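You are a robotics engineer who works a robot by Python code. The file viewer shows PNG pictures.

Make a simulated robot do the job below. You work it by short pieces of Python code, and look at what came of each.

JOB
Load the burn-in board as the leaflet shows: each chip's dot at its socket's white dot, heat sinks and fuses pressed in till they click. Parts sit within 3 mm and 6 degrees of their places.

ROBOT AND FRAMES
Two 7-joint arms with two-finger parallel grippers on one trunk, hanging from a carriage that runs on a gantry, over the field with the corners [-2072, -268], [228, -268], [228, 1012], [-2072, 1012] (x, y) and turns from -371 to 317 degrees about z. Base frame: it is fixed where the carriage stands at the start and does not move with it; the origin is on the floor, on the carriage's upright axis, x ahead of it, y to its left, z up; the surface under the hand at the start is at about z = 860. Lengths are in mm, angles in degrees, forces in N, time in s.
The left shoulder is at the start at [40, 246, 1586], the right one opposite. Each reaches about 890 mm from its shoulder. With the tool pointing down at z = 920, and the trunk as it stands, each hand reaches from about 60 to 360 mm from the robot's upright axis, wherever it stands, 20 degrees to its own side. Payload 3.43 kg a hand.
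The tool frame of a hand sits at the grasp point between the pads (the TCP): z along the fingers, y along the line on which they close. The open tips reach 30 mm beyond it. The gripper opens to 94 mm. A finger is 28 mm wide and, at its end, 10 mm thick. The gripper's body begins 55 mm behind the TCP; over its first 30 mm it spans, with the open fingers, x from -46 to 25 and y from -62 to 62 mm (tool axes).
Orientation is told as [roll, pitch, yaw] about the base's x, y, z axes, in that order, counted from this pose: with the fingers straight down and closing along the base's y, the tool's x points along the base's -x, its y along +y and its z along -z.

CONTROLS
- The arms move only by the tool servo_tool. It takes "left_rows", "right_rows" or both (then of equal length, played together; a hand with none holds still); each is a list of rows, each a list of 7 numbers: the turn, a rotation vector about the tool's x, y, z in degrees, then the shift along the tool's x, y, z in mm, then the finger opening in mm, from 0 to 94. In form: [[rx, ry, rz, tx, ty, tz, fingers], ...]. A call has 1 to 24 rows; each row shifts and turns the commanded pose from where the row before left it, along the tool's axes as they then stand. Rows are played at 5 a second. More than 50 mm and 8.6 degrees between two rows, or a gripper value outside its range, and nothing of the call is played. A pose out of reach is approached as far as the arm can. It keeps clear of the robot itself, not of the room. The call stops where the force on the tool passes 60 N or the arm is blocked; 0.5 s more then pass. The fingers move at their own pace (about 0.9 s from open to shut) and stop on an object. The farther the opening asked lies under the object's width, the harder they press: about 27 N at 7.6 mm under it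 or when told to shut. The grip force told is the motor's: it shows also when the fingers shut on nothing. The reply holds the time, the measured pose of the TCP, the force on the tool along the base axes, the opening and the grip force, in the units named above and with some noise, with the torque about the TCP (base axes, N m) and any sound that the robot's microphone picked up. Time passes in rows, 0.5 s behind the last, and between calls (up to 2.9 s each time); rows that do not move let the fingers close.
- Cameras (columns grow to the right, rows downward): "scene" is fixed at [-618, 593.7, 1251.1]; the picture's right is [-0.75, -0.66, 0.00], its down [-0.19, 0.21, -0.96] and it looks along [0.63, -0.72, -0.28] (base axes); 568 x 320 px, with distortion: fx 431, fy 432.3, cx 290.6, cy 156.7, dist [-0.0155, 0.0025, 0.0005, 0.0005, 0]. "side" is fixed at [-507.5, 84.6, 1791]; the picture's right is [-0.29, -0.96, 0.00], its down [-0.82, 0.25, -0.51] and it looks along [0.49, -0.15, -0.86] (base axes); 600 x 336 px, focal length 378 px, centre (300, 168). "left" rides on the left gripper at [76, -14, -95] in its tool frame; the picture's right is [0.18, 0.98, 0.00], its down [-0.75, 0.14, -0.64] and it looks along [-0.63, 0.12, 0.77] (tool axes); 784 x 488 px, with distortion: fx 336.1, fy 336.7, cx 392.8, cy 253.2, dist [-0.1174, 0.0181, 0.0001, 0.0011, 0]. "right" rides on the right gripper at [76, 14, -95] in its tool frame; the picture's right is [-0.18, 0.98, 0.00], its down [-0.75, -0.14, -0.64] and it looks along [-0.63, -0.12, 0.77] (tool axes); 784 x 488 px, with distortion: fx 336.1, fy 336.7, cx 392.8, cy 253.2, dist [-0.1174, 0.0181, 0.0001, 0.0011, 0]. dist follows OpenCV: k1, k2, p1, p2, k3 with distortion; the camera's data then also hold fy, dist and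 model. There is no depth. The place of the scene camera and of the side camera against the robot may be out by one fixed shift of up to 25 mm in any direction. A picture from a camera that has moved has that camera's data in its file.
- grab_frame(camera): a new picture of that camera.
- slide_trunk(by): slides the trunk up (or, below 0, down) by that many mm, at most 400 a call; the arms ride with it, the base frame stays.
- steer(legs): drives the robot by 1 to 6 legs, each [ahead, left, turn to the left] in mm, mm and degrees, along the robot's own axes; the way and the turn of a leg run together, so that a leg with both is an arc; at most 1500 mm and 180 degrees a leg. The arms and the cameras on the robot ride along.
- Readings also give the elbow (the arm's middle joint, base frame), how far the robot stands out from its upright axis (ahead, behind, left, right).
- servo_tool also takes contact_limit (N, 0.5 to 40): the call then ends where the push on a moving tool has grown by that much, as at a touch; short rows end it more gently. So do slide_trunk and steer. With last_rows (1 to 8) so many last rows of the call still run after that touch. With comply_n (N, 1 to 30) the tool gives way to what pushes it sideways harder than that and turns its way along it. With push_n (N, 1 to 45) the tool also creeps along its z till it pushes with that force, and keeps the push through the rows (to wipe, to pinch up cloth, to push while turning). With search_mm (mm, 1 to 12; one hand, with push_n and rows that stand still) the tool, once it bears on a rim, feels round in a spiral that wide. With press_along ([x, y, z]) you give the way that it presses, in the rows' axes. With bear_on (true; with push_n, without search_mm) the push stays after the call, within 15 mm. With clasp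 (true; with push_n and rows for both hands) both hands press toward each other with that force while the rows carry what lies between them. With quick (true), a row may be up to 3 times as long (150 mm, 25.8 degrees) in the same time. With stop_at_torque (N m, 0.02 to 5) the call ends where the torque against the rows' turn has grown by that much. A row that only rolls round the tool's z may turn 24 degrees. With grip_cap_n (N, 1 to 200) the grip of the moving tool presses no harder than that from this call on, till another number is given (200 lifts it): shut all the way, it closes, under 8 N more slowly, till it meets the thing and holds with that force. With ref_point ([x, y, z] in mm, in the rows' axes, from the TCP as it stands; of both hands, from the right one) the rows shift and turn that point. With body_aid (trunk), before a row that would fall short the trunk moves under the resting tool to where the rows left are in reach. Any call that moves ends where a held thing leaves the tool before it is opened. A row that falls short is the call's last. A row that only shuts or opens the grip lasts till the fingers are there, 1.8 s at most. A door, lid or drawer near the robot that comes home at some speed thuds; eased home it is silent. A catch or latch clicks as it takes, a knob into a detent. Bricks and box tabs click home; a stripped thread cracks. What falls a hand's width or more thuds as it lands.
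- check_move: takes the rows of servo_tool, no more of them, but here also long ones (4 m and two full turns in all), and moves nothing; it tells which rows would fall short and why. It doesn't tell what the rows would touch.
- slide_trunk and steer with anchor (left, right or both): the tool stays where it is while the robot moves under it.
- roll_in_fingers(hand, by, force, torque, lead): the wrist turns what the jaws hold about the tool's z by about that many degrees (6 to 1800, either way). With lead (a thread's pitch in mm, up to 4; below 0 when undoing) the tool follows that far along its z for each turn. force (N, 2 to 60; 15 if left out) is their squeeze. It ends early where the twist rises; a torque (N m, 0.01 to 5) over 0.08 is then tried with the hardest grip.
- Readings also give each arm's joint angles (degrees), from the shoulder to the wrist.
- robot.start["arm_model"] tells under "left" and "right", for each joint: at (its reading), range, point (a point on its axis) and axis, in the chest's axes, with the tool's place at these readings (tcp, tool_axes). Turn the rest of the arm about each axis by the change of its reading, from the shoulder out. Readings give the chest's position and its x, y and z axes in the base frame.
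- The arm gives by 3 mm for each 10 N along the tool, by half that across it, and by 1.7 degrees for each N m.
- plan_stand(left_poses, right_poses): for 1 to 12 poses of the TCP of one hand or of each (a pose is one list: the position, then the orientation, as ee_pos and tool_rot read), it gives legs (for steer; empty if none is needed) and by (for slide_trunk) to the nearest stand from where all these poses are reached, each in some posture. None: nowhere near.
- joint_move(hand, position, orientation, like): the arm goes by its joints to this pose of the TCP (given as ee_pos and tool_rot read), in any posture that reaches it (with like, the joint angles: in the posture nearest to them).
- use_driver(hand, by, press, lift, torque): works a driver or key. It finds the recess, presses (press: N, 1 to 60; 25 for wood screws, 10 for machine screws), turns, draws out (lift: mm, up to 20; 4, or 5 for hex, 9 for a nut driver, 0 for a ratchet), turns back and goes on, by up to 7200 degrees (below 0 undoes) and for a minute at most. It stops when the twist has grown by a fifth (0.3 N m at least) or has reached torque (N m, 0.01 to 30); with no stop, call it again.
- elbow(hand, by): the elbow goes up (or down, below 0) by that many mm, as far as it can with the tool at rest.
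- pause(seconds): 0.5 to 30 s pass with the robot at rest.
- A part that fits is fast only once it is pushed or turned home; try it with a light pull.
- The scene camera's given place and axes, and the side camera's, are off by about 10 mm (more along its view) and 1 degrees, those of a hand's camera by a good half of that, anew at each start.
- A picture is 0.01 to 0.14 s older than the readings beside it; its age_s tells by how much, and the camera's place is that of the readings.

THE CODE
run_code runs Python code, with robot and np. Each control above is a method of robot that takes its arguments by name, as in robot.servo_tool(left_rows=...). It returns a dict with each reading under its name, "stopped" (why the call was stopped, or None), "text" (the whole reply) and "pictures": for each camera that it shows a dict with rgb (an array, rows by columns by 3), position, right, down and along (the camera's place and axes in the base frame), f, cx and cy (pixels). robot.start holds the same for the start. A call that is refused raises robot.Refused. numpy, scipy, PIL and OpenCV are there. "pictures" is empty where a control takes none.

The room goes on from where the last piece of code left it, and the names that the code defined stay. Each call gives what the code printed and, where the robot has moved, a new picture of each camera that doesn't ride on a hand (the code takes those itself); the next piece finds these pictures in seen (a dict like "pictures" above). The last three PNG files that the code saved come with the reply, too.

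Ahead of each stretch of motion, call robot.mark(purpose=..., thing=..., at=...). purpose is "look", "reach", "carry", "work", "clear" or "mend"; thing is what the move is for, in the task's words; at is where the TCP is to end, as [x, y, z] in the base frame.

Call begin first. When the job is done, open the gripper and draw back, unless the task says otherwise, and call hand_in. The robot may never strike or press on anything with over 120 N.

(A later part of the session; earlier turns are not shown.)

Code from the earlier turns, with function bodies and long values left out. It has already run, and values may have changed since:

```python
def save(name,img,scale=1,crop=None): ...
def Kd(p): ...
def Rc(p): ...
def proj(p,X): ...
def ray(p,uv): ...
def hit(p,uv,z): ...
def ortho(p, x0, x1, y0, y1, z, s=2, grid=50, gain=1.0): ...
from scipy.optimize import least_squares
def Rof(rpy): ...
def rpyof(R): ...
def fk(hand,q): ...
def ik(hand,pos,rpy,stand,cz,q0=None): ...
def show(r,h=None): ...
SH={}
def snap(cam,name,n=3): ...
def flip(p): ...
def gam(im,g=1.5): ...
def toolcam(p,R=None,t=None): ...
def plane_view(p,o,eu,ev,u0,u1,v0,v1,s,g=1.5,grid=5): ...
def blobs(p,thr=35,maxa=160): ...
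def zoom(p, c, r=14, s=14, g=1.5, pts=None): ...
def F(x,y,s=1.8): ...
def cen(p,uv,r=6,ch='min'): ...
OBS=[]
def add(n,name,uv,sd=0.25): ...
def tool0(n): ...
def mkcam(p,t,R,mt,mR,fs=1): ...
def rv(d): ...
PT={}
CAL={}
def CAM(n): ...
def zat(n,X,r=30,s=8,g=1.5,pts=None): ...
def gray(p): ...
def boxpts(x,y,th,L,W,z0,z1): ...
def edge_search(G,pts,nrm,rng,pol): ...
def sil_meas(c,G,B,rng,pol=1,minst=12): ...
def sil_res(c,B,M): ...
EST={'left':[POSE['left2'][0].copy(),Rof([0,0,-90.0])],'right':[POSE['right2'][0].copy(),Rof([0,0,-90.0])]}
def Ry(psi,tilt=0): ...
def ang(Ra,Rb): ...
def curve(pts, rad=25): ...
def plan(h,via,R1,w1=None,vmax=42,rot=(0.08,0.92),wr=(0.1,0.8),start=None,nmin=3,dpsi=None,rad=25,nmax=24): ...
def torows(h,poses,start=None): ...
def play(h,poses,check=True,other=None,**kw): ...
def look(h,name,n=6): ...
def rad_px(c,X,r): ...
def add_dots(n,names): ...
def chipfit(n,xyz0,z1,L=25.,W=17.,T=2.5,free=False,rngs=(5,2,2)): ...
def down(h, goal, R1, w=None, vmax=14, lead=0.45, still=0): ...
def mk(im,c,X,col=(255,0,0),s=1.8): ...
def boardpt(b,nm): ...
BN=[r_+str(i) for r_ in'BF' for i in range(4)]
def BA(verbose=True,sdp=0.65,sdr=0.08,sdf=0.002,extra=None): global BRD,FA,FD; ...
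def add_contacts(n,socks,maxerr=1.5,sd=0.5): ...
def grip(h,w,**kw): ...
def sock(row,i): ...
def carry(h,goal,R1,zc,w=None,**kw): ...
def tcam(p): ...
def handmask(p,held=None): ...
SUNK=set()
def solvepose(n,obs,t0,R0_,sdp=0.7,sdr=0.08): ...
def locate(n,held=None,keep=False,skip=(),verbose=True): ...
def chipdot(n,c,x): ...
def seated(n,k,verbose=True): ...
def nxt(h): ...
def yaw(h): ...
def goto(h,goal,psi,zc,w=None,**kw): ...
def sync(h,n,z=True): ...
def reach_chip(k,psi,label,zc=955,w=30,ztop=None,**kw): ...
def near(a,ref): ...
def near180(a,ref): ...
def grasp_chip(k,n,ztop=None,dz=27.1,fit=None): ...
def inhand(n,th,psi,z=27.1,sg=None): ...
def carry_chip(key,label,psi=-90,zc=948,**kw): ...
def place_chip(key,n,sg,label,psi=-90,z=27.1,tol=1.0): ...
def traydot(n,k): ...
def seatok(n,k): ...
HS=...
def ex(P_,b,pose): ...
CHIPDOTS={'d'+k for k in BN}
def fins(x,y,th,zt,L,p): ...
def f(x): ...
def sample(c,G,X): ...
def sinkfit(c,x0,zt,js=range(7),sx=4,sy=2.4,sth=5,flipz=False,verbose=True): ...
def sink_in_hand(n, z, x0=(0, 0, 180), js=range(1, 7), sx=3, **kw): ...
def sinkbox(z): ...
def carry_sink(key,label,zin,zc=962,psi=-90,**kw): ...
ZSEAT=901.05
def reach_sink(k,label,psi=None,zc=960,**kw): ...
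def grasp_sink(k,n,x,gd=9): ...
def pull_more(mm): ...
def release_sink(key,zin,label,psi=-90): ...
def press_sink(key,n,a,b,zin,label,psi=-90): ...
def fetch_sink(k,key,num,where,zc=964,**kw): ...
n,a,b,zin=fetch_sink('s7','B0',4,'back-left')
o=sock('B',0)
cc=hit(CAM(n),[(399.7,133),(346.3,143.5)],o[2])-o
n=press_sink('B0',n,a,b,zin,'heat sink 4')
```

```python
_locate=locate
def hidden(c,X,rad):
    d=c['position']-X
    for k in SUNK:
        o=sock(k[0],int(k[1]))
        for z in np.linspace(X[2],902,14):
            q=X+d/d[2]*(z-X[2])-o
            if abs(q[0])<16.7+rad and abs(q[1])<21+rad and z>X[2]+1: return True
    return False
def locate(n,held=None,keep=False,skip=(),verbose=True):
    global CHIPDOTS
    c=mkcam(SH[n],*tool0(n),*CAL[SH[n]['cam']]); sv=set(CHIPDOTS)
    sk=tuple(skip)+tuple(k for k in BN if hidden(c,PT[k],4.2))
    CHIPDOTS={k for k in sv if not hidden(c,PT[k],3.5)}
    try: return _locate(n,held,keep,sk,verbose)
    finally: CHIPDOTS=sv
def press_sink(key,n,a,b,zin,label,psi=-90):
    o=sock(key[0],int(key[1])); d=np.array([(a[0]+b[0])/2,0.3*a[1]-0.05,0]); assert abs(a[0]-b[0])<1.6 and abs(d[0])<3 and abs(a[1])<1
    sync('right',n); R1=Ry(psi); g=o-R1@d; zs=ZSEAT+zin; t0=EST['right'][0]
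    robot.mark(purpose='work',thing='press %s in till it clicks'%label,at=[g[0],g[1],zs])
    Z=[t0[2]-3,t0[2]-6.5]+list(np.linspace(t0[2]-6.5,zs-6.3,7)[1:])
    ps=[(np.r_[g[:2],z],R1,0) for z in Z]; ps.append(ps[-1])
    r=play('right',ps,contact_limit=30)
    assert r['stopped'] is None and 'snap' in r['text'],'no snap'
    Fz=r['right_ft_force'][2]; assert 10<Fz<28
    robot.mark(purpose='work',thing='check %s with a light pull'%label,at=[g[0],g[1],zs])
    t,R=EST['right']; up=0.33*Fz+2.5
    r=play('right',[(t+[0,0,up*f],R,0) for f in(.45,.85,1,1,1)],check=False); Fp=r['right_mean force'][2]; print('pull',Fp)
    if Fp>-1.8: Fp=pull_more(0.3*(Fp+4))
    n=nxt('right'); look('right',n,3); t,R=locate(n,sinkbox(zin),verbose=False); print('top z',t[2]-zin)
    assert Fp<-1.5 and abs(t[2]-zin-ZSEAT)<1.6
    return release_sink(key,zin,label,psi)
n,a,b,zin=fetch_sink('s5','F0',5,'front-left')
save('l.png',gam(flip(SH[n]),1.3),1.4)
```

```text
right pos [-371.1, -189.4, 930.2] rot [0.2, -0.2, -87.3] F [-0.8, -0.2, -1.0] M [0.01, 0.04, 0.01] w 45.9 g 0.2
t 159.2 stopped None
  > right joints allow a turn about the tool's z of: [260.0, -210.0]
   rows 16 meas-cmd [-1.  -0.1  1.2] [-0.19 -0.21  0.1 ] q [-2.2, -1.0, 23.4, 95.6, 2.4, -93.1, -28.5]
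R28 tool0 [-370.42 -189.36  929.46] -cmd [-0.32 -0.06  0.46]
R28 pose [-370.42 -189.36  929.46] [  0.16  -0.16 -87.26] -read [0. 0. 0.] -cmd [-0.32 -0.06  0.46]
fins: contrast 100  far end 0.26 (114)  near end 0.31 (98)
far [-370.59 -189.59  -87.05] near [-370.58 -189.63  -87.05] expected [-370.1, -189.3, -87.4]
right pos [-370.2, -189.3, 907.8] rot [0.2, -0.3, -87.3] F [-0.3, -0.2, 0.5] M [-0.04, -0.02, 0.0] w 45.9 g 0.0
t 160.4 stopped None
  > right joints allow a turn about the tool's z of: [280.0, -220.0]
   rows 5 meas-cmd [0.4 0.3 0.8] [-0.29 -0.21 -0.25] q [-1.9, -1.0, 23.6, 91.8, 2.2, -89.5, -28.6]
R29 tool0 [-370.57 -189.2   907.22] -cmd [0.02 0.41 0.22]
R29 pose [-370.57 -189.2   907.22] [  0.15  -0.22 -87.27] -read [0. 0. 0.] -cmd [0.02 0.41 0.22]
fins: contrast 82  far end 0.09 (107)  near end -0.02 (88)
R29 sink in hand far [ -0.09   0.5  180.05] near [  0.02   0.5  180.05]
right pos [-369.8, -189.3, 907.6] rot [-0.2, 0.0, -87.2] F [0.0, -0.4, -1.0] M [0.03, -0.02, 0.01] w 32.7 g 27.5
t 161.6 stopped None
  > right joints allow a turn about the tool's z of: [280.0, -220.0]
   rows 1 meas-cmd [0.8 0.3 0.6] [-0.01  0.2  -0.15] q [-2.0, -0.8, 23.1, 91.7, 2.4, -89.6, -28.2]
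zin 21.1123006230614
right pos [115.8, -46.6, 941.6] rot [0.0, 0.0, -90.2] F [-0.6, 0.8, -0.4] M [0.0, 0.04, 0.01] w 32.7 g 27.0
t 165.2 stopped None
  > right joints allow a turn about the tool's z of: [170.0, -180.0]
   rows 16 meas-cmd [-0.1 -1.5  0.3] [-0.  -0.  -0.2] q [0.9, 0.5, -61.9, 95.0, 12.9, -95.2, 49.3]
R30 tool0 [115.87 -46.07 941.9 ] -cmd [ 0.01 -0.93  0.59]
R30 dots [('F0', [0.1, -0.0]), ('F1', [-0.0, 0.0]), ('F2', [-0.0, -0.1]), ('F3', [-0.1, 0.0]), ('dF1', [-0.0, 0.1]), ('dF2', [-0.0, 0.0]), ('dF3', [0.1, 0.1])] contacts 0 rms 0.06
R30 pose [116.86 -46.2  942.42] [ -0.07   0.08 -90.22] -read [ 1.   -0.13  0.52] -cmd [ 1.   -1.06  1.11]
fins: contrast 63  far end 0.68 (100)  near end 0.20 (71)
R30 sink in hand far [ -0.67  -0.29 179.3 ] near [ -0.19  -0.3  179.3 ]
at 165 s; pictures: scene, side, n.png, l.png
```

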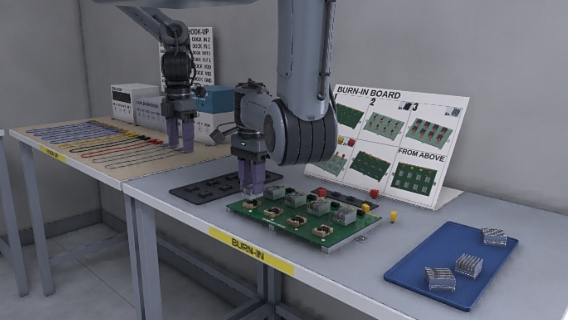

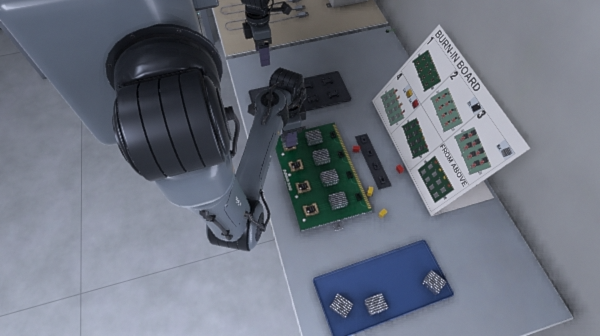

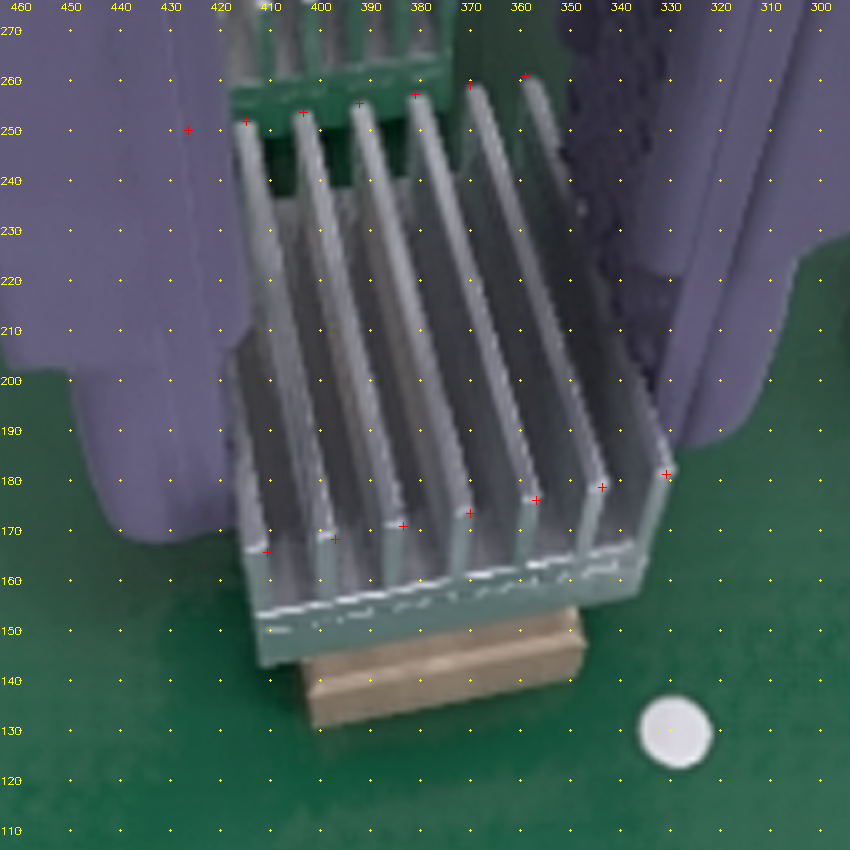

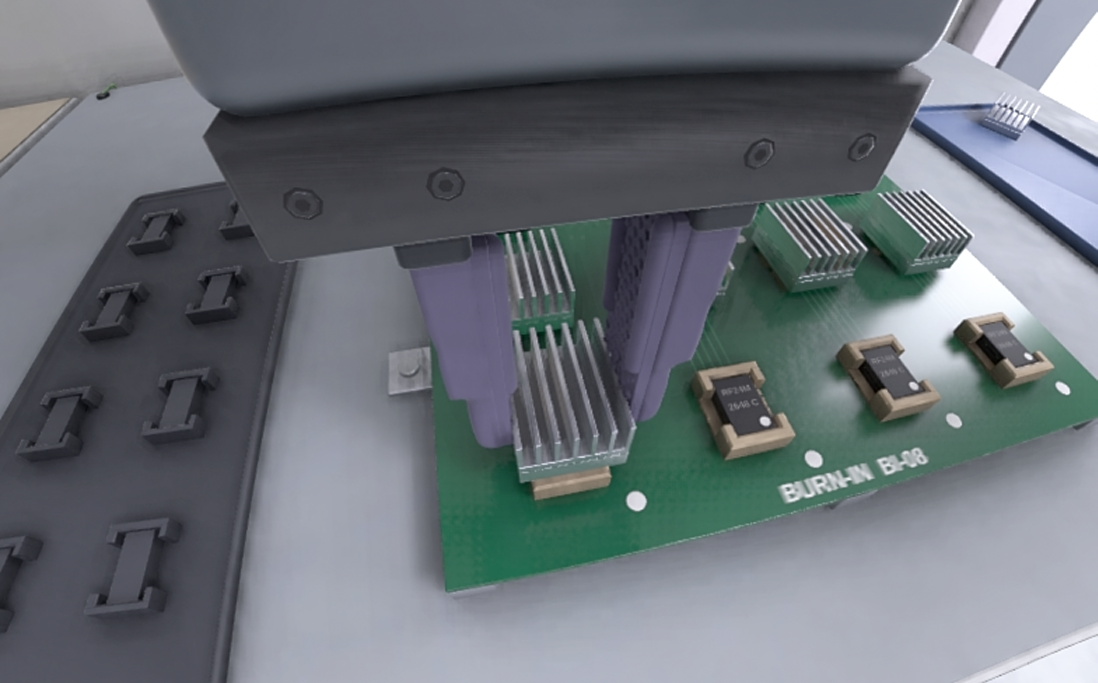

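```python
n=press_sink('F0',n,a,b,zin,'heat sink 5')
n,a,b,zin=fetch_sink('s4','F1',6,'second front')
```

```text
right pos [115.9, -44.3, 922.0] rot [0.1, 0.1, -90.1] F [-2.2, 1.3, 16.0] M [0.02, 0.1, 0.03] w 32.7 g 27.1
t 167.2 stopped None
  > right joints allow a turn about the tool's z of: [130.0, -300.0]
  > heard: snap
   rows 9 meas-cmd [-0.1  0.4  6.1] [ 0.1 -0.1 -0.1] q [0.1, 0.3, -61.5, 91.9, 12.7, -91.8, 48.9]
right pos [115.8, -44.2, 922.0] rot [0.1, 0.1, -90.1] F [2.8, -2.5, -2.6] M [-0.08, -0.04, 0.07] w 32.7 g 27.0
t 168.3 stopped None
  > right joints allow a turn about the tool's z of: [140.0, -300.0]
   rows 5 meas-cmd [-0.2  0.5 -1.6] [ 0.1 -0.1 -0.1] q [0.1, 0.4, -61.5, 92.2, 12.8, -91.8, 48.9]
pull -3.35
R31 tool0 [115.67 -44.35 922.47] -cmd [-0.33  0.36 -1.17]
R31 pose [116.14 -44.64 922.35] [  0.09   0.11 -90.15] -read [ 0.48 -0.28 -0.12] -cmd [ 0.15  0.07 -1.29]
top z 901.2401573124813
right pos [115.6, -44.2, 921.9] rot [0.1, 0.1, -90.1] F [0.5, 0.3, -0.8] M [-0.01, -0.02, 0.01] w 45.7 g 0.1
t 170.1 stopped None
  > right joints allow a turn about the tool's z of: [140.0, -300.0]
   rows 1 meas-cmd [-0.4  0.5 -1.7] [ 0.1 -0.1 -0.1] q [0.1, 0.4, -61.5, 92.1, 12.8, -91.8, 48.8]
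R32 tool0 [115.52 -44.3  922.37] -cmd [-0.48  0.41 -1.27]
R32 pose [116.01 -44.54 922.25] [  0.07   0.11 -90.14] -read [ 0.5  -0.23 -0.12] -cmd [ 0.02  0.18 -1.39]
fins: contrast 85  far end 0.23 (121)  near end -0.20 (86)
F0 sink off [ 0.   -0.23  0.2 ]
right pos [-374.9, -119.7, 928.2] rot [0.3, 0.1, -87.7] F [0.2, -0.5, 0.6] M [0.02, 0.01, 0.01] w 45.7 g 0.0
t 173.7 stopped None
  > right joints allow a turn about the tool's z of: [260.0, -200.0]
   rows 16 meas-cmd [-1.3  0.1 -0.8] [ 0.11 -0.3  -0.  ] q [-10.9, -5.8, 28.0, 104.9, 4.0, -92.8, -34.7]
R33 tool0 [-375.42 -119.62  928.35] -cmd [-1.82  0.18 -0.65]
R33 pose [-375.42 -119.62  928.35] [  0.26   0.03 -87.78] -read [0. 0. 0.] -cmd [-1.82  0.18 -0.65]
fins: contrast 101  far end -0.79 (144)  near end -0.73 (82)
far [-374.44 -119.05  -87.2 ] near [-374.44 -119.1   -87.2 ] expected [-373.6, -119.8, -87.7]
right pos [-373.8, -118.1, 906.7] rot [0.0, -0.2, -86.8] F [0.5, 0.3, 0.0] M [0.04, 0.02, 0.01] w 45.7 g 0.0
t 175.0 stopped None
  > right joints allow a turn about the tool's z of: [270.0, -210.0]
   rows 5 meas-cmd [ 0.6  1.  -0.3] [-0.2  -0.01  0.4 ] q [-11.1, -6.0, 27.9, 101.9, 3.5, -89.0, -35.2]
R34 tool0 [-373.25 -118.77  906.73] -cmd [ 1.18  0.31 -0.27]
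R34 pose [-373.25 -118.77  906.73] [ -0.07  -0.21 -86.79] -read [0. 0. 0.] -cmd [ 1.18  0.31 -0.27]
fins: contrast 82  far end -0.33 (109)  near end -0.03 (96)
R34 sink in hand far [  0.33  -0.7  180.65] near [  0.03  -0.7  180.65]
right pos [-373.8, -118.2, 906.7] rot [0.0, -0.2, -86.8] F [-0.5, -0.1, 0.0] M [0.01, 0.0, 0.0] w 32.6 g 26.8
t 175.9 stopped None
  > right joints allow a turn about the tool's z of: [270.0, -210.0]
   rows 1 meas-cmd [ 0.6  0.9 -0.3] [-0.2  -0.01  0.4 ] q [-11.1, -6.0, 27.9, 101.8, 3.5, -89.0, -35.2]
zin 20.866641754896136
right pos [43.6, -45.3, 940.2] rot [-0.1, 0.3, -89.5] F [-0.1, -0.4, -0.6] M [0.0, -0.01, 0.0] w 32.6 g 27.5
t 179.1 stopped None
  > right joints allow a turn about the tool's z of: [170.0, -280.0]
   rows 14 meas-cmd [-0.3 -0.1 -0.9] [0.3 0.1 0.5] q [-5.3, 8.8, -54.8, 104.9, 9.8, -95.0, 45.0]
R35 tool0 [ 44.   -44.56 939.61] -cmd [ 0.14  0.59 -1.45]
R35 dots [('F0', [-0.1, -0.0]), ('F1', [0.2, -0.0]), ('F2', [0.1, 0.0]), ('F3', [-0.2, -0.0]), ('dF2', [-0.0, 0.1]), ('dF3', [-0.1, 0.1])] contacts 0 rms 0.1
R35 pose [ 44.21 -44.71 940.43] [ -0.16   0.31 -89.55] -read [ 0.21 -0.15  0.82] -cmd [ 0.35  0.44 -0.63]
fins: contrast 66  far end 0.15 (128)  near end -0.09 (74)
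R35 sink in hand far [ -0.15  -0.3  179.75] near [  0.09  -0.3  179.75]
at 179 s; pictures: scene, side, m.png, n.png
```

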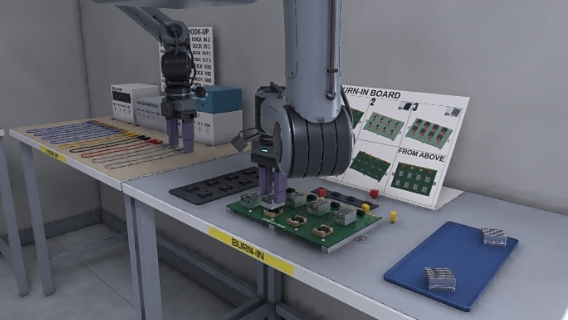

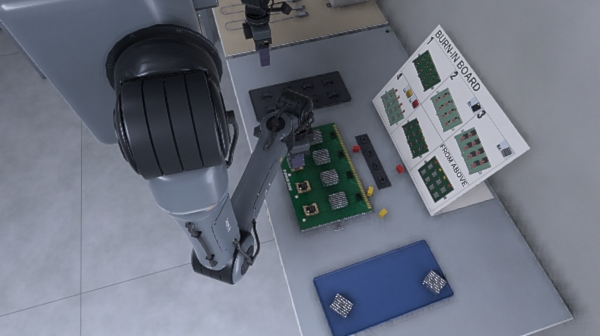

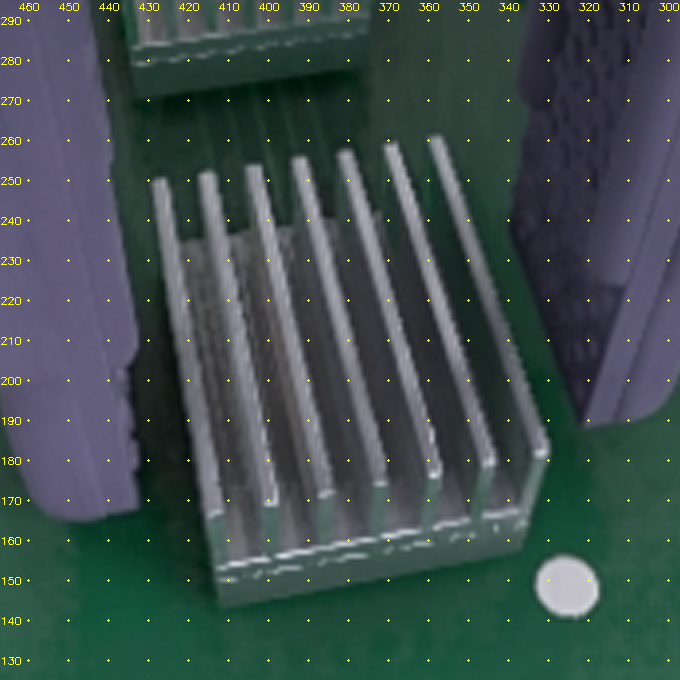

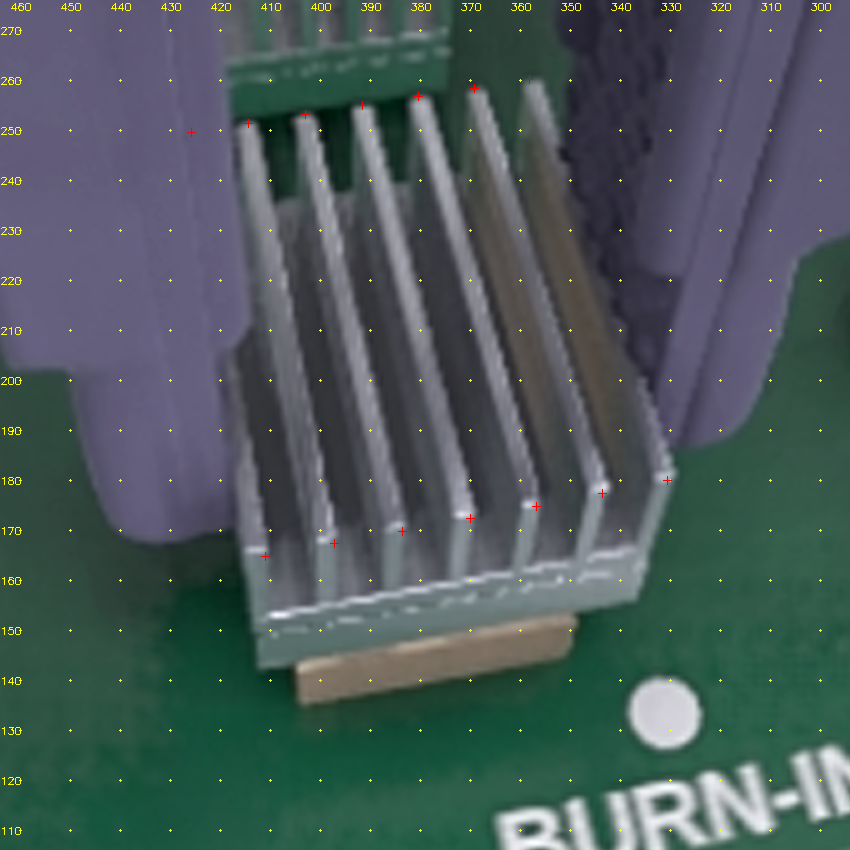

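```python
n=press_sink('F1',n,a,b,zin,'heat sink 6')
n,a,b,zin=fetch_sink('s8','F2',7,'third front')
```

```text
right pos [43.2, -45.4, 921.3] rot [0.0, -0.1, -90.0] F [-3.1, 5.0, 17.3] M [0.03, 0.19, -0.03] w 32.6 g 26.9
t 181.0 stopped None
  > right joints allow a turn about the tool's z of: [180.0, -290.0]
  > heard: snap
   rows 9 meas-cmd [-0.8 -0.3  5.7] [-0.1 -0.  -0. ] q [-5.6, 8.5, -54.5, 102.0, 10.0, -91.7, 45.1]
right pos [43.1, -45.4, 921.3] rot [0.1, -0.1, -90.0] F [-1.2, 1.3, -6.3] M [-0.03, 0.09, 0.02] w 32.6 g 26.7
t 182.1 stopped None
  > right joints allow a turn about the tool's z of: [180.0, -290.0]
   rows 5 meas-cmd [-0.9 -0.3 -2.5] [-0.1 -0.1  0. ] q [-5.7, 8.6, -54.5, 102.2, 10.0, -91.8, 45.0]
pull -4.87
R36 tool0 [ 42.83 -44.88 920.95] -cmd [-1.17  0.24 -2.87]
R36 pose [ 43.88 -44.92 922.08] [  0.04  -0.1  -90.06] -read [ 1.05 -0.04  1.12] -cmd [-0.12  0.2  -1.75]
top z 901.2101926505393
right pos [43.2, -45.5, 921.5] rot [0.1, -0.1, -90.0] F [0.5, -0.4, 0.8] M [-0.01, -0.01, 0.0] w 45.6 g 0.1
t 183.3 stopped None
  > right joints allow a turn about the tool's z of: [180.0, -290.0]
   rows 1 meas-cmd [-0.8 -0.4 -2.3] [-0.1 -0.1  0. ] q [-5.7, 8.7, -54.5, 102.2, 10.0, -91.7, 45.0]
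R37 tool0 [ 42.93 -44.93 921.1 ] -cmd [-1.07  0.19 -2.72]
R37 pose [ 43.96 -45.05 922.21] [  0.06  -0.11 -90.07] -read [ 1.02 -0.11  1.1 ] -cmd [-0.04  0.08 -1.62]
fins: contrast 78  far end 0.03 (118)  near end -0.26 (94)
F1 sink off [-0.2  -0.03  0.2 ]
right pos [-365.1, -269.3, 932.0] rot [0.1, 0.0, -150.0] F [-0.1, 0.6, 0.2] M [-0.01, 0.03, 0.01] w 45.6 g 0.2
t 186.8 stopped None
  > right joints allow a turn about the tool's z of: [280.0, -320.0]
   rows 15 meas-cmd [0.3 2.8 3. ] [-0.09 -0.05 -0.3 ] q [10.4, 3.2, 15.0, 80.6, 20.6, -91.4, 24.1]
R38 tool0 [-365.   -269.31  932.14] -cmd [0.4  2.79 3.14]
R38 pose [-365.   -269.31  932.14] [   0.15    0.06 -150.01] -read [0. 0. 0.] -cmd [0.4  2.79 3.14]
fins: contrast 144  far end -0.68 (215)  near end -0.47 (156)
far [-364.97 -271.5  -149.5 ] near [-365.14 -271.6  -149.5 ] expected [-365.4, -272.1, -149.7]
right pos [-365.7, -273.1, 905.4] rot [0.1, 0.0, -149.4] F [-0.2, -0.8, 0.1] M [-0.02, -0.02, 0.0] w 45.6 g 0.1
t 188.1 stopped None
  > right joints allow a turn about the tool's z of: [280.0, -320.0]
   rows 5 meas-cmd [-0.6 -1.6 -1.6] [-0.09 -0.05  0.1 ] q [11.7, 2.3, 16.6, 75.3, 19.5, -86.9, 23.3]
R39 tool0 [-365.82 -272.4   905.59] -cmd [-0.76 -0.85 -1.41]
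R39 pose [-365.82 -272.4   905.59] [   0.1     0.03 -149.44] -read [0. 0. 0.] -cmd [-0.76 -0.85 -1.41]
fins: contrast 152  far end 0.13 (210)  near end 0.15 (146)
R39 sink in hand far [ -0.13  -0.1  180.05] near [ -0.15  -0.1  180.05]
right pos [-366.5, -273.0, 906.4] rot [0.2, 0.0, -149.5] F [0.0, -0.3, -0.4] M [-0.01, 0.01, 0.02] w 32.6 g 26.9
t 189.3 stopped None
  > right joints allow a turn about the tool's z of: [280.0, -320.0]
   rows 1 meas-cmd [-1.4 -1.5 -0.6] [-0.17 -0.1  -0.  ] q [11.8, 2.3, 16.6, 75.2, 19.4, -86.9, 23.3]
zin 20.2935784964327
right pos [-30.4, -46.8, 938.3] rot [0.1, -0.2, -90.0] F [0.3, 0.6, -0.1] M [-0.02, 0.04, -0.07] w 32.6 g 27.6
t 192.6 stopped None
  > right joints allow a turn about the tool's z of: [180.0, -270.0]
   rows 14 meas-cmd [-2.3 -1.6 -2.2] [-0.2 -0.1  0. ] q [-13.6, 14.4, -44.2, 112.6, 9.0, -92.6, 37.1]
R40 tool0 [-29.92 -46.07 937.82] -cmd [-1.78 -0.91 -2.67]
R40 dots [('F0', [-0.2, 0.0]), ('F1', [0.1, -0.1]), ('F2', [0.1, -0.0]), ('F3', [-0.1, -0.0]), ('dF3', [-0.0, 0.2])] contacts 0 rms 0.1
R40 pose [-29.93 -46.17 937.77] [  0.05  -0.22 -90.02] -read [-0.01 -0.11 -0.05] -cmd [-1.79 -1.02 -2.72]
fins: contrast 70  far end -0.43 (128)  near end -0.99 (85)
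R40 sink in hand far [  0.43  -0.31 179.3 ] near [  0.99  -0.31 179.3 ]
at 193 s; pictures: scene, side, m.png, n.png
```

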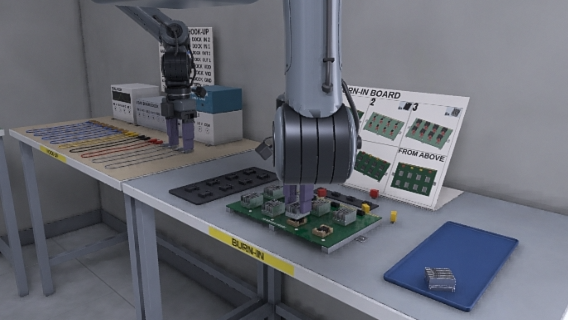

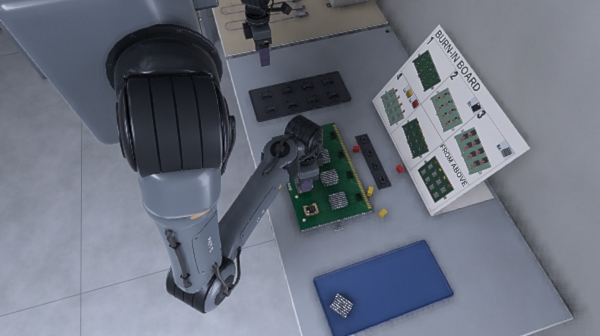

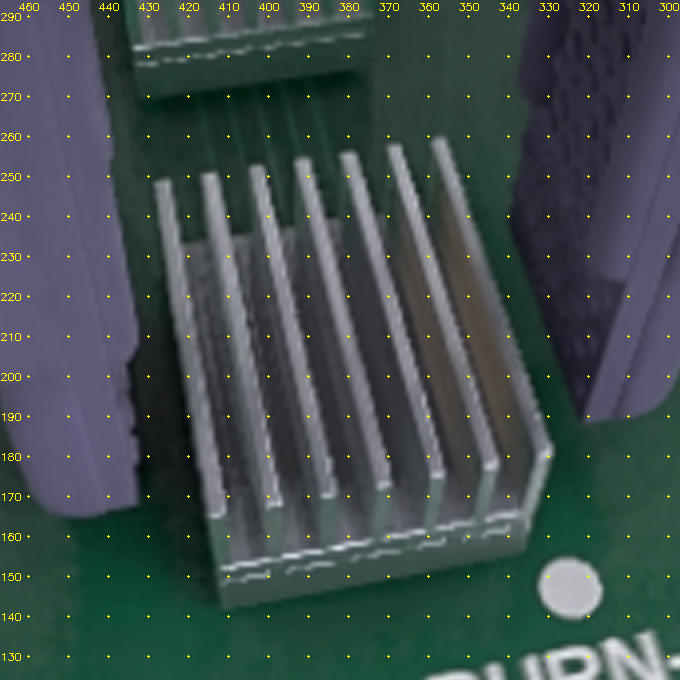

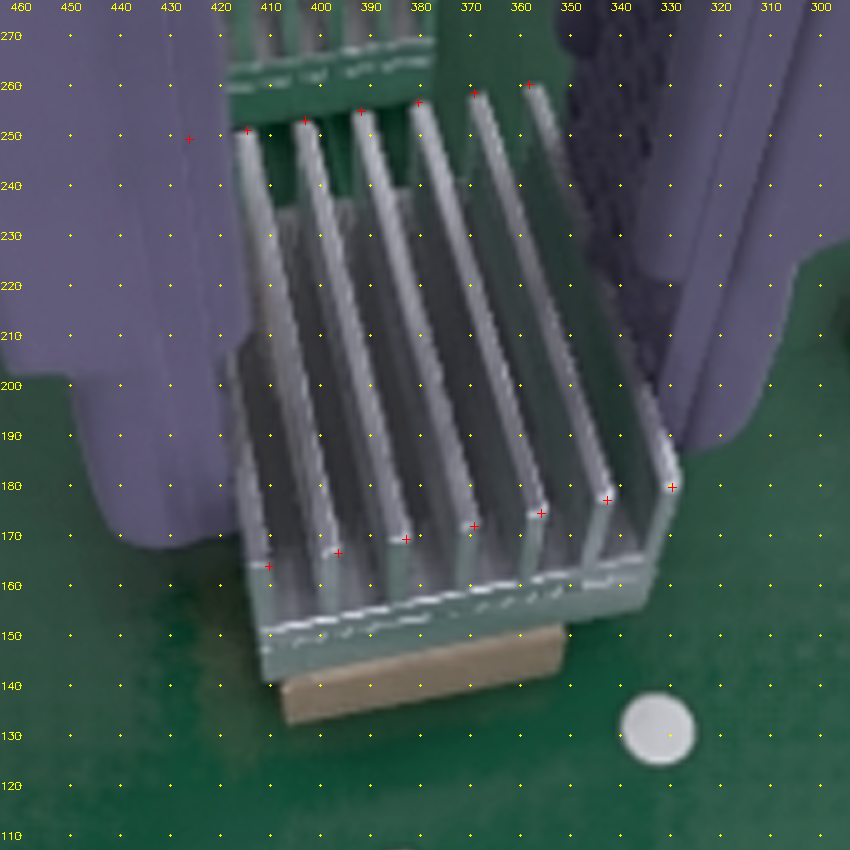

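```python
n=press_sink('F2',n,a,b,zin,'heat sink 7')
n,a,b,zin=fetch_sink('s3','F3',8,'front-right',zc=958)
```

```text
right pos [-27.9, -46.5, 921.3] rot [-0.1, 0.3, -90.0] F [-2.2, 3.0, 15.4] M [0.08, -0.03, 0.04] w 32.6 g 26.8
t 194.5 stopped None
  > right joints allow a turn about the tool's z of: [190.0, -280.0]
  > heard: snap
   rows 9 meas-cmd [ 0.1 -0.6  6.3] [0.3 0.1 0. ] q [-13.5, 13.5, -43.9, 109.3, 8.9, -90.5, 36.7]
right pos [-28.0, -46.5, 921.3] rot [-0.1, 0.2, -90.0] F [0.7, -0.5, -6.7] M [0.0, -0.12, 0.02] w 32.6 g 27.0
t 195.6 stopped None
  > right joints allow a turn about the tool's z of: [190.0, -270.0]
   rows 5 meas-cmd [-0.  -0.6 -1.3] [0.2 0.1 0. ] q [-13.6, 13.6, -44.0, 109.5, 8.9, -90.5, 36.7]
pull -6.7
R41 tool0 [-28.28 -45.13 920.53] -cmd [-0.28  0.73 -2.1 ]
R41 pose [-28.08 -46.15 920.85] [ -0.16   0.21 -90.03] -read [ 0.2  -1.02  0.32] -cmd [-0.08 -0.28 -1.77]
top z 900.5587497430336
right pos [-27.8, -46.5, 921.4] rot [-0.1, 0.2, -90.0] F [0.2, -0.5, -0.7] M [0.0, -0.01, 0.01] w 45.7 g 0.1
t 196.8 stopped None
  > right joints allow a turn about the tool's z of: [190.0, -270.0]
   rows 1 meas-cmd [ 0.2 -0.6 -1.2] [0.2 0.1 0. ] q [-13.5, 13.6, -44.0, 109.4, 8.9, -90.5, 36.7]
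R42 tool0 [-28.13 -45.13 920.63] -cmd [-0.13  0.73 -2.  ]
R42 pose [-27.92 -46.16 920.94] [ -0.16   0.21 -90.01] -read [ 0.21 -1.03  0.31] -cmd [ 0.08 -0.29 -1.69]
fins: contrast 86  far end -0.04 (117)  near end -0.18 (87)
F2 sink off [-0.3   0.04  0.65]
right pos [-352.7, -39.4, 932.4] rot [-0.2, -0.1, -141.2] F [0.4, -0.6, 0.4] M [-0.01, -0.03, 0.01] w 45.7 g 0.1
t 199.7 stopped None
  > right joints allow a turn about the tool's z of: [210.0, -20.0]
   rows 12 meas-cmd [1.3 1.3 3.4] [ 0.09  0.2  -0.  ] q [-23.3, -10.4, 23.8, 115.7, 24.0, -90.5, 1.4]
R43 tool0 [-352.5   -39.33  932.14] -cmd [1.5  1.37 3.14]
R43 pose [-352.5   -39.33  932.14] [  -0.28   -0.05 -141.23] -read [0. 0. 0.] -cmd [1.5  1.37 3.14]
fins: contrast 138  far end -0.42 (163)  near end -0.27 (164)
far [-354.17  -39.81 -141.15] near [-354.29  -39.91 -141.15] expected [-354, -40.7, -141.2]
right pos [-355.4, -41.1, 906.3] rot [0.3, 0.0, -141.2] F [-0.1, -0.4, 0.5] M [-0.03, -0.03, 0.01] w 45.7 g 0.1
t 201.4 stopped None
  > right joints allow a turn about the tool's z of: [230.0, -10.0]
   rows 5 meas-cmd [-1.2 -1.2 -0.7] [-0.23 -0.19 -0.05] q [-19.8, -12.5, 24.9, 110.3, 36.0, -86.3, -12.2]
R44 tool0 [-355.07  -40.65  906.31] -cmd [-0.84 -0.79 -0.69]
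R44 pose [-355.07  -40.65  906.31] [   0.26   -0.04 -141.25] -read [0. 0. 0.] -cmd [-0.84 -0.79 -0.69]
fins: contrast 146  far end -1.23 (170)  near end -0.96 (156)
R44 sink in hand far [  1.23  -0.1  179.9 ] near [  0.96  -0.1  179.9 ]
right pos [-355.3, -41.1, 906.3] rot [0.3, 0.0, -141.2] F [0.5, 0.9, -0.6] M [0.0, 0.02, 0.02] w 32.7 g 27.4
t 202.2 stopped None
  > right joints allow a turn about the tool's z of: [230.0, -10.0]
   rows 1 meas-cmd [-1.1 -1.2 -0.7] [-0.23 -0.19 -0.05] q [-19.8, -12.5, 24.8, 110.3, 36.0, -86.3, -12.2]
zin 20.655952835641187
right pos [-101.1, -45.7, 940.6] rot [0.2, 0.1, -89.9] F [0.2, -0.6, -1.6] M [-0.06, -0.04, 0.02] w 32.7 g 26.9
t 204.8 stopped None
  > right joints allow a turn about the tool's z of: [190.0, -250.0]
   rows 11 meas-cmd [-1.  -0.5 -0.3] [ 0.1 -0.2  0.1] q [-20.4, 16.7, -36.4, 117.6, 28.1, -91.5, 11.4]
R45 tool0 [-101.02  -45.08  940.56] -cmd [-0.88  0.08 -0.3 ]
R45 dots [('F0', [-0.1, -0.0]), ('F1', [0.1, 0.0]), ('F2', [0.1, 0.0]), ('F3', [-0.1, 0.0])] contacts 0 rms 0.07
R45 pose [-100.69  -45.94  941.22] [  0.14   0.09 -89.96] -read [ 0.33 -0.86  0.66] -cmd [-0.55 -0.78  0.36]
fins: contrast 69  far end -1.34 (118)  near end -1.19 (70)
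R45 sink in hand far [  1.34  -0.31 179.6 ] near [  1.19  -0.31 179.6 ]
at 205 s; pictures: scene, side, m.png, n.png
```

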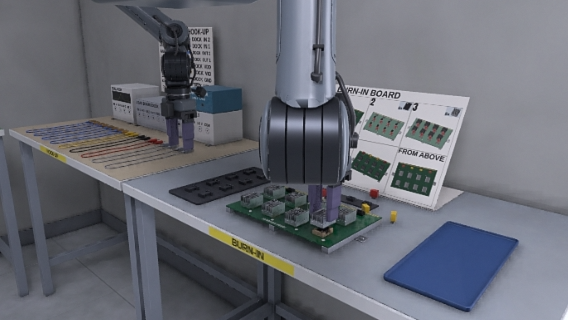

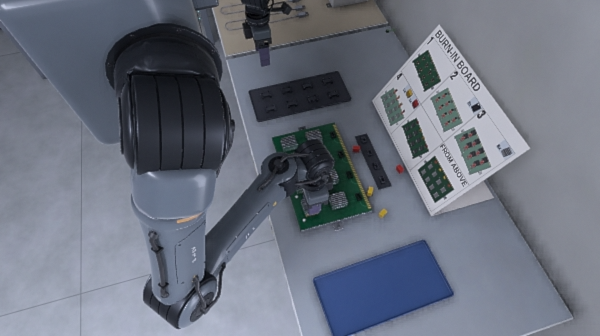

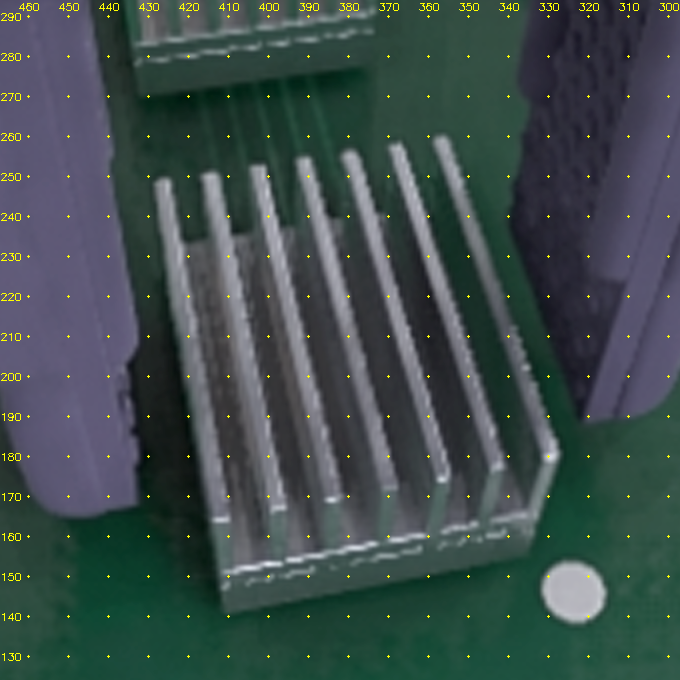

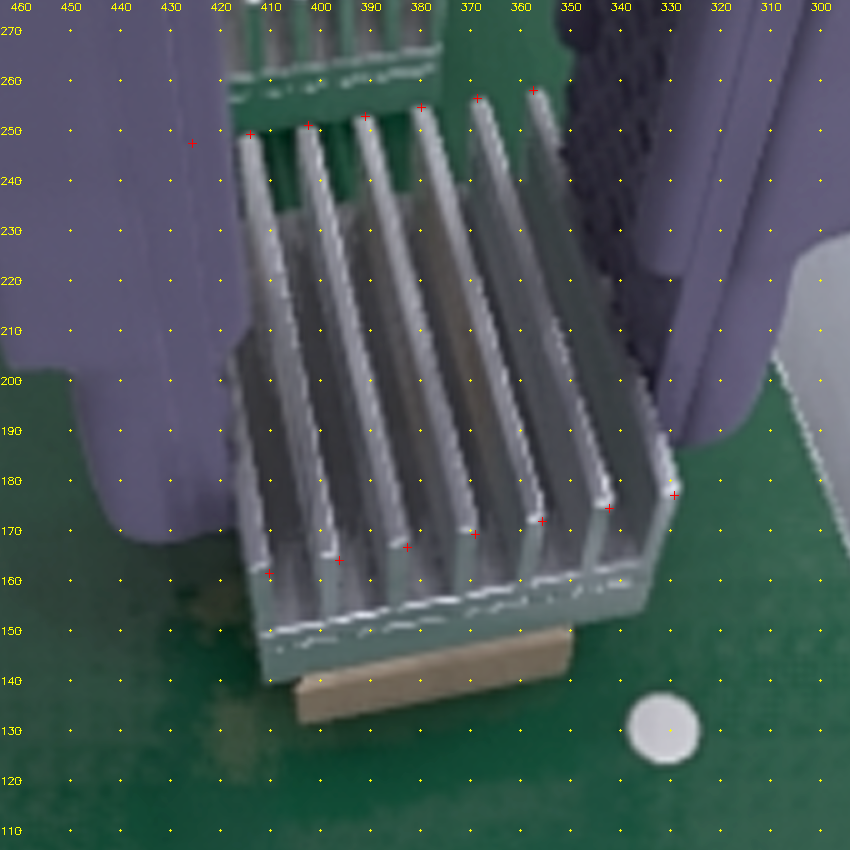

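```python
n=press_sink('F3',n,a,b,zin,'heat sink 8'); nlast=n
FU={'r1':[57,-233],'r2':[-47,-330],'y1':[-90,-224],'y2':[-162,-226]}
def crop(n,X,r=30,s=6,g=1.4): return zat(n,X,r,s,g)
rows=[[crop(v,[*FU['r1'],872]) for v in['L3','L5','R6','left2']],
      [crop(v,[*FU['y1'],872],40,4.5) if False else crop(v,[*FU['y1'],872]) for v in['L8','L43','R25','left2']],
      [crop(v,[*FU['y2'],872]) for v in['R13','R25','L33','left2']]]
save('a.png',np.vstack([np.hstack(r) for r in rows]))
save('b.png',np.hstack([crop(v,[*FU['r2'],872],20,9) for v in['L3','L5','L4','left2']]))
```

```text
right pos [-99.8, -45.6, 921.5] rot [0.0, -0.1, -89.9] F [-0.8, 4.8, 17.6] M [0.13, -0.04, -0.06] w 32.7 g 26.5
t 206.7 stopped None
  > right joints allow a turn about the tool's z of: [210.0, -270.0]
  > heard: snap
   rows 9 meas-cmd [0.2 0.8 6.1] [-0.1 -0.   0.1] q [-21.0, 14.9, -35.3, 114.1, 27.6, -88.3, 10.3]
right pos [-99.8, -45.6, 921.5] rot [0.0, -0.2, -89.9] F [1.8, 0.8, -3.7] M [0.06, -0.09, 0.02] w 32.7 g 27.2
t 207.8 stopped None
  > right joints allow a turn about the tool's z of: [200.0, -260.0]
   rows 5 meas-cmd [ 0.2  0.8 -2.2] [-0.2 -0.   0.1] q [-21.0, 15.0, -35.3, 114.3, 27.6, -88.3, 10.4]
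pull -3.03
R46 tool0 [-100.08  -46.28  921.58] -cmd [-0.08  0.15 -2.13]
R46 pose [-100.09  -46.41  921.54] [ -0.06  -0.19 -89.9 ] -read [-0.01 -0.13 -0.04] -cmd [-0.09  0.02 -2.18]
top z 900.8824853549202
right pos [-101.9, -46.6, 923.3] rot [0.0, -0.2, -89.9] F [0.0, 0.7, 0.8] M [0.03, -0.03, 0.02] w 45.6 g 0.0
t 208.8 stopped None
  > right joints allow a turn about the tool's z of: [200.0, -260.0]
   rows 1 meas-cmd [-1.9 -0.2 -0.4] [-0.2 -0.   0.1] q [-21.0, 15.1, -35.3, 114.4, 27.6, -88.5, 10.4]
R47 tool0 [-101.43  -45.98  922.93] -cmd [-1.43  0.45 -0.78]
R47 pose [-100.94  -47.02  922.95] [ -0.09  -0.21 -89.96] -read [ 0.49 -1.04  0.02] -cmd [-0.95 -0.59 -0.76]
fins: contrast 87  far end -0.03 (117)  near end -0.24 (89)
F3 sink off [-0.4   0.03  0.35]
at 209 s; pictures: scene, side, m.png, a.png, b.png
```

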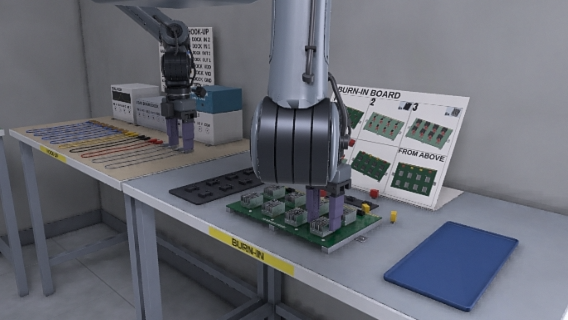

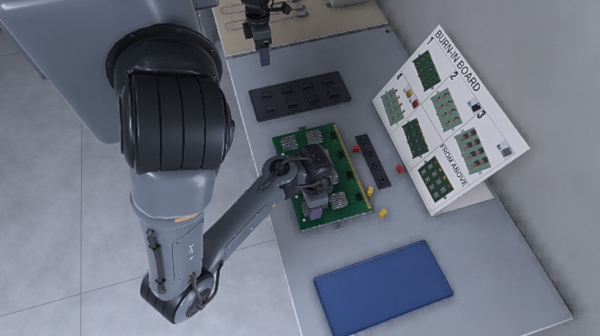

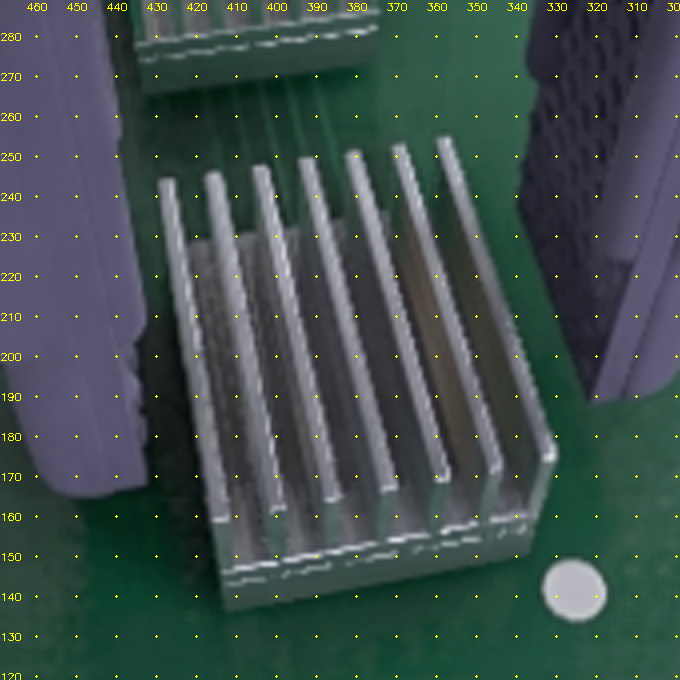

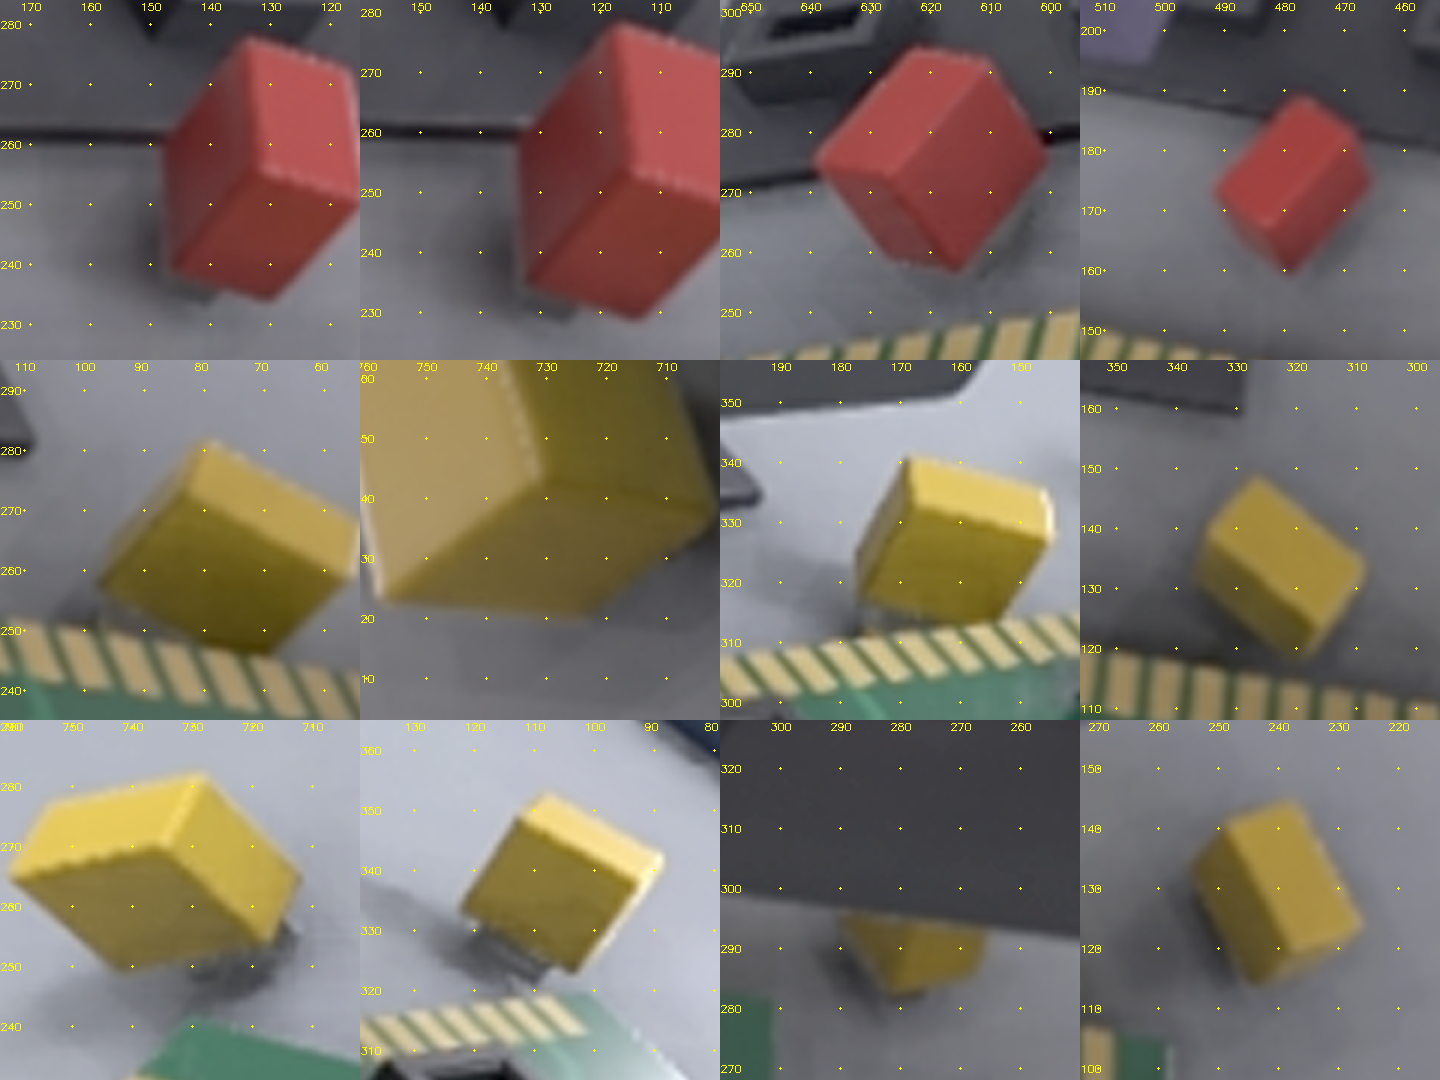

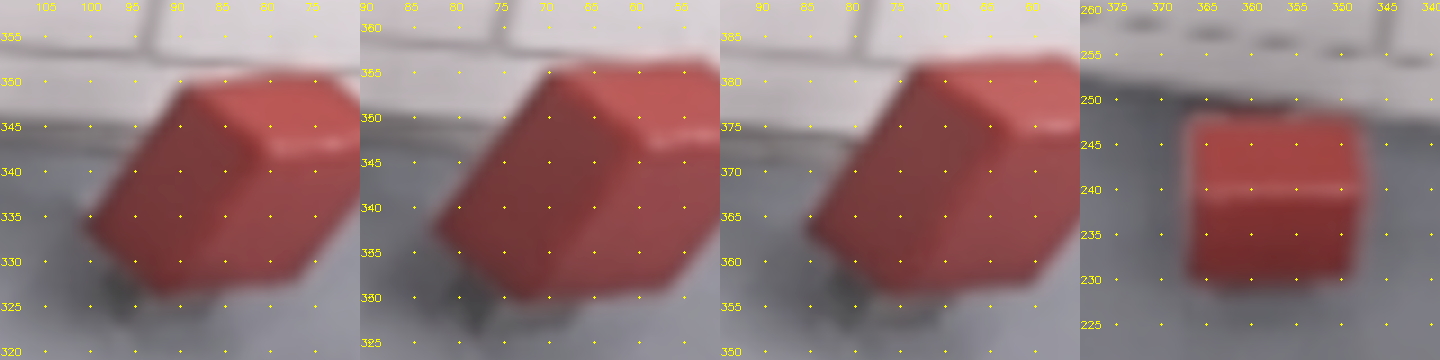

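```python
def chroma(p):
    im=p['rgb'].astype(np.float32); return -(200*(im[...,0]-im[...,2])/(im[...,0]+im[...,2]+30)).astype(np.float32)
FU={'r1':[57,-233,-122],'r2':[-47,-328,-10],'y1':[-90,-224,-35-180],'y2':[-162,-226,-62]}
FU['y1'][2]=-35; FU['y1'][2]=145-180; FU['y2'][2]=120-180
FV={'r1':['L3','L5','R6','left2'],'r2':['L3','L5','left2','left1'],'y1':['L43','left2','left1','L45'],'y2':['R13','R25','left2','left1']}
ks=list(FU); x=np.r_[20,12,867,885,np.ravel([FU[k] for k in ks])]
def Bf(x,i): return boxpts(*x[4+3*i:7+3*i],*x[:4])
for rng in(8,6,4,3,2,2):
    Ms=[(i,CAM(n),sil_meas(CAM(n),chroma(SH[n]),Bf(x,i),rng,minst=15)) for i,k in enumerate(ks) for n in FV[k]]
    s=least_squares(lambda x:np.concatenate([sil_res(c,Bf(x,i),M) for i,c,M in Ms if len(M)]),x,loss='soft_l1',f_scale=0.4); x=s.x
print(x[:4],np.std(s.fun)); FDIM=x[:4].copy()
for i,k in enumerate(ks): FU[k]=x[4+3*i:7+3*i]; print(k,FU[k])
save('a.png',np.vstack([np.hstack([zat(v,Bf(x,i).mean(0),28,5,1.4,Bf(x,i)) for v in FV[k]]) for i,k in enumerate(ks)]))
save('b.png',np.vstack([np.hstack([ortho(CAM(v),cx-20,cx+20,-200,-165,883.5,9,grid=5,gain=2) for v in vs]) for cx,vs in((116,['L3','L43','L5','R27']),(44,['L8','L43','R6','R22']),(-100,['L8','L43','R12','L35']))]))
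```

```text
[ 19.2   10.72 866.66 884.28] 0.5017642023341614
r1 [  50.49 -231.59 -112.47]
r2 [ -49.2  -325.47   12.87]
y1 [ -91.96 -218.16  -33.67]
y2 [-162.64 -225.98  -63.78]
at 209 s; pictures: a.png, b.png
```

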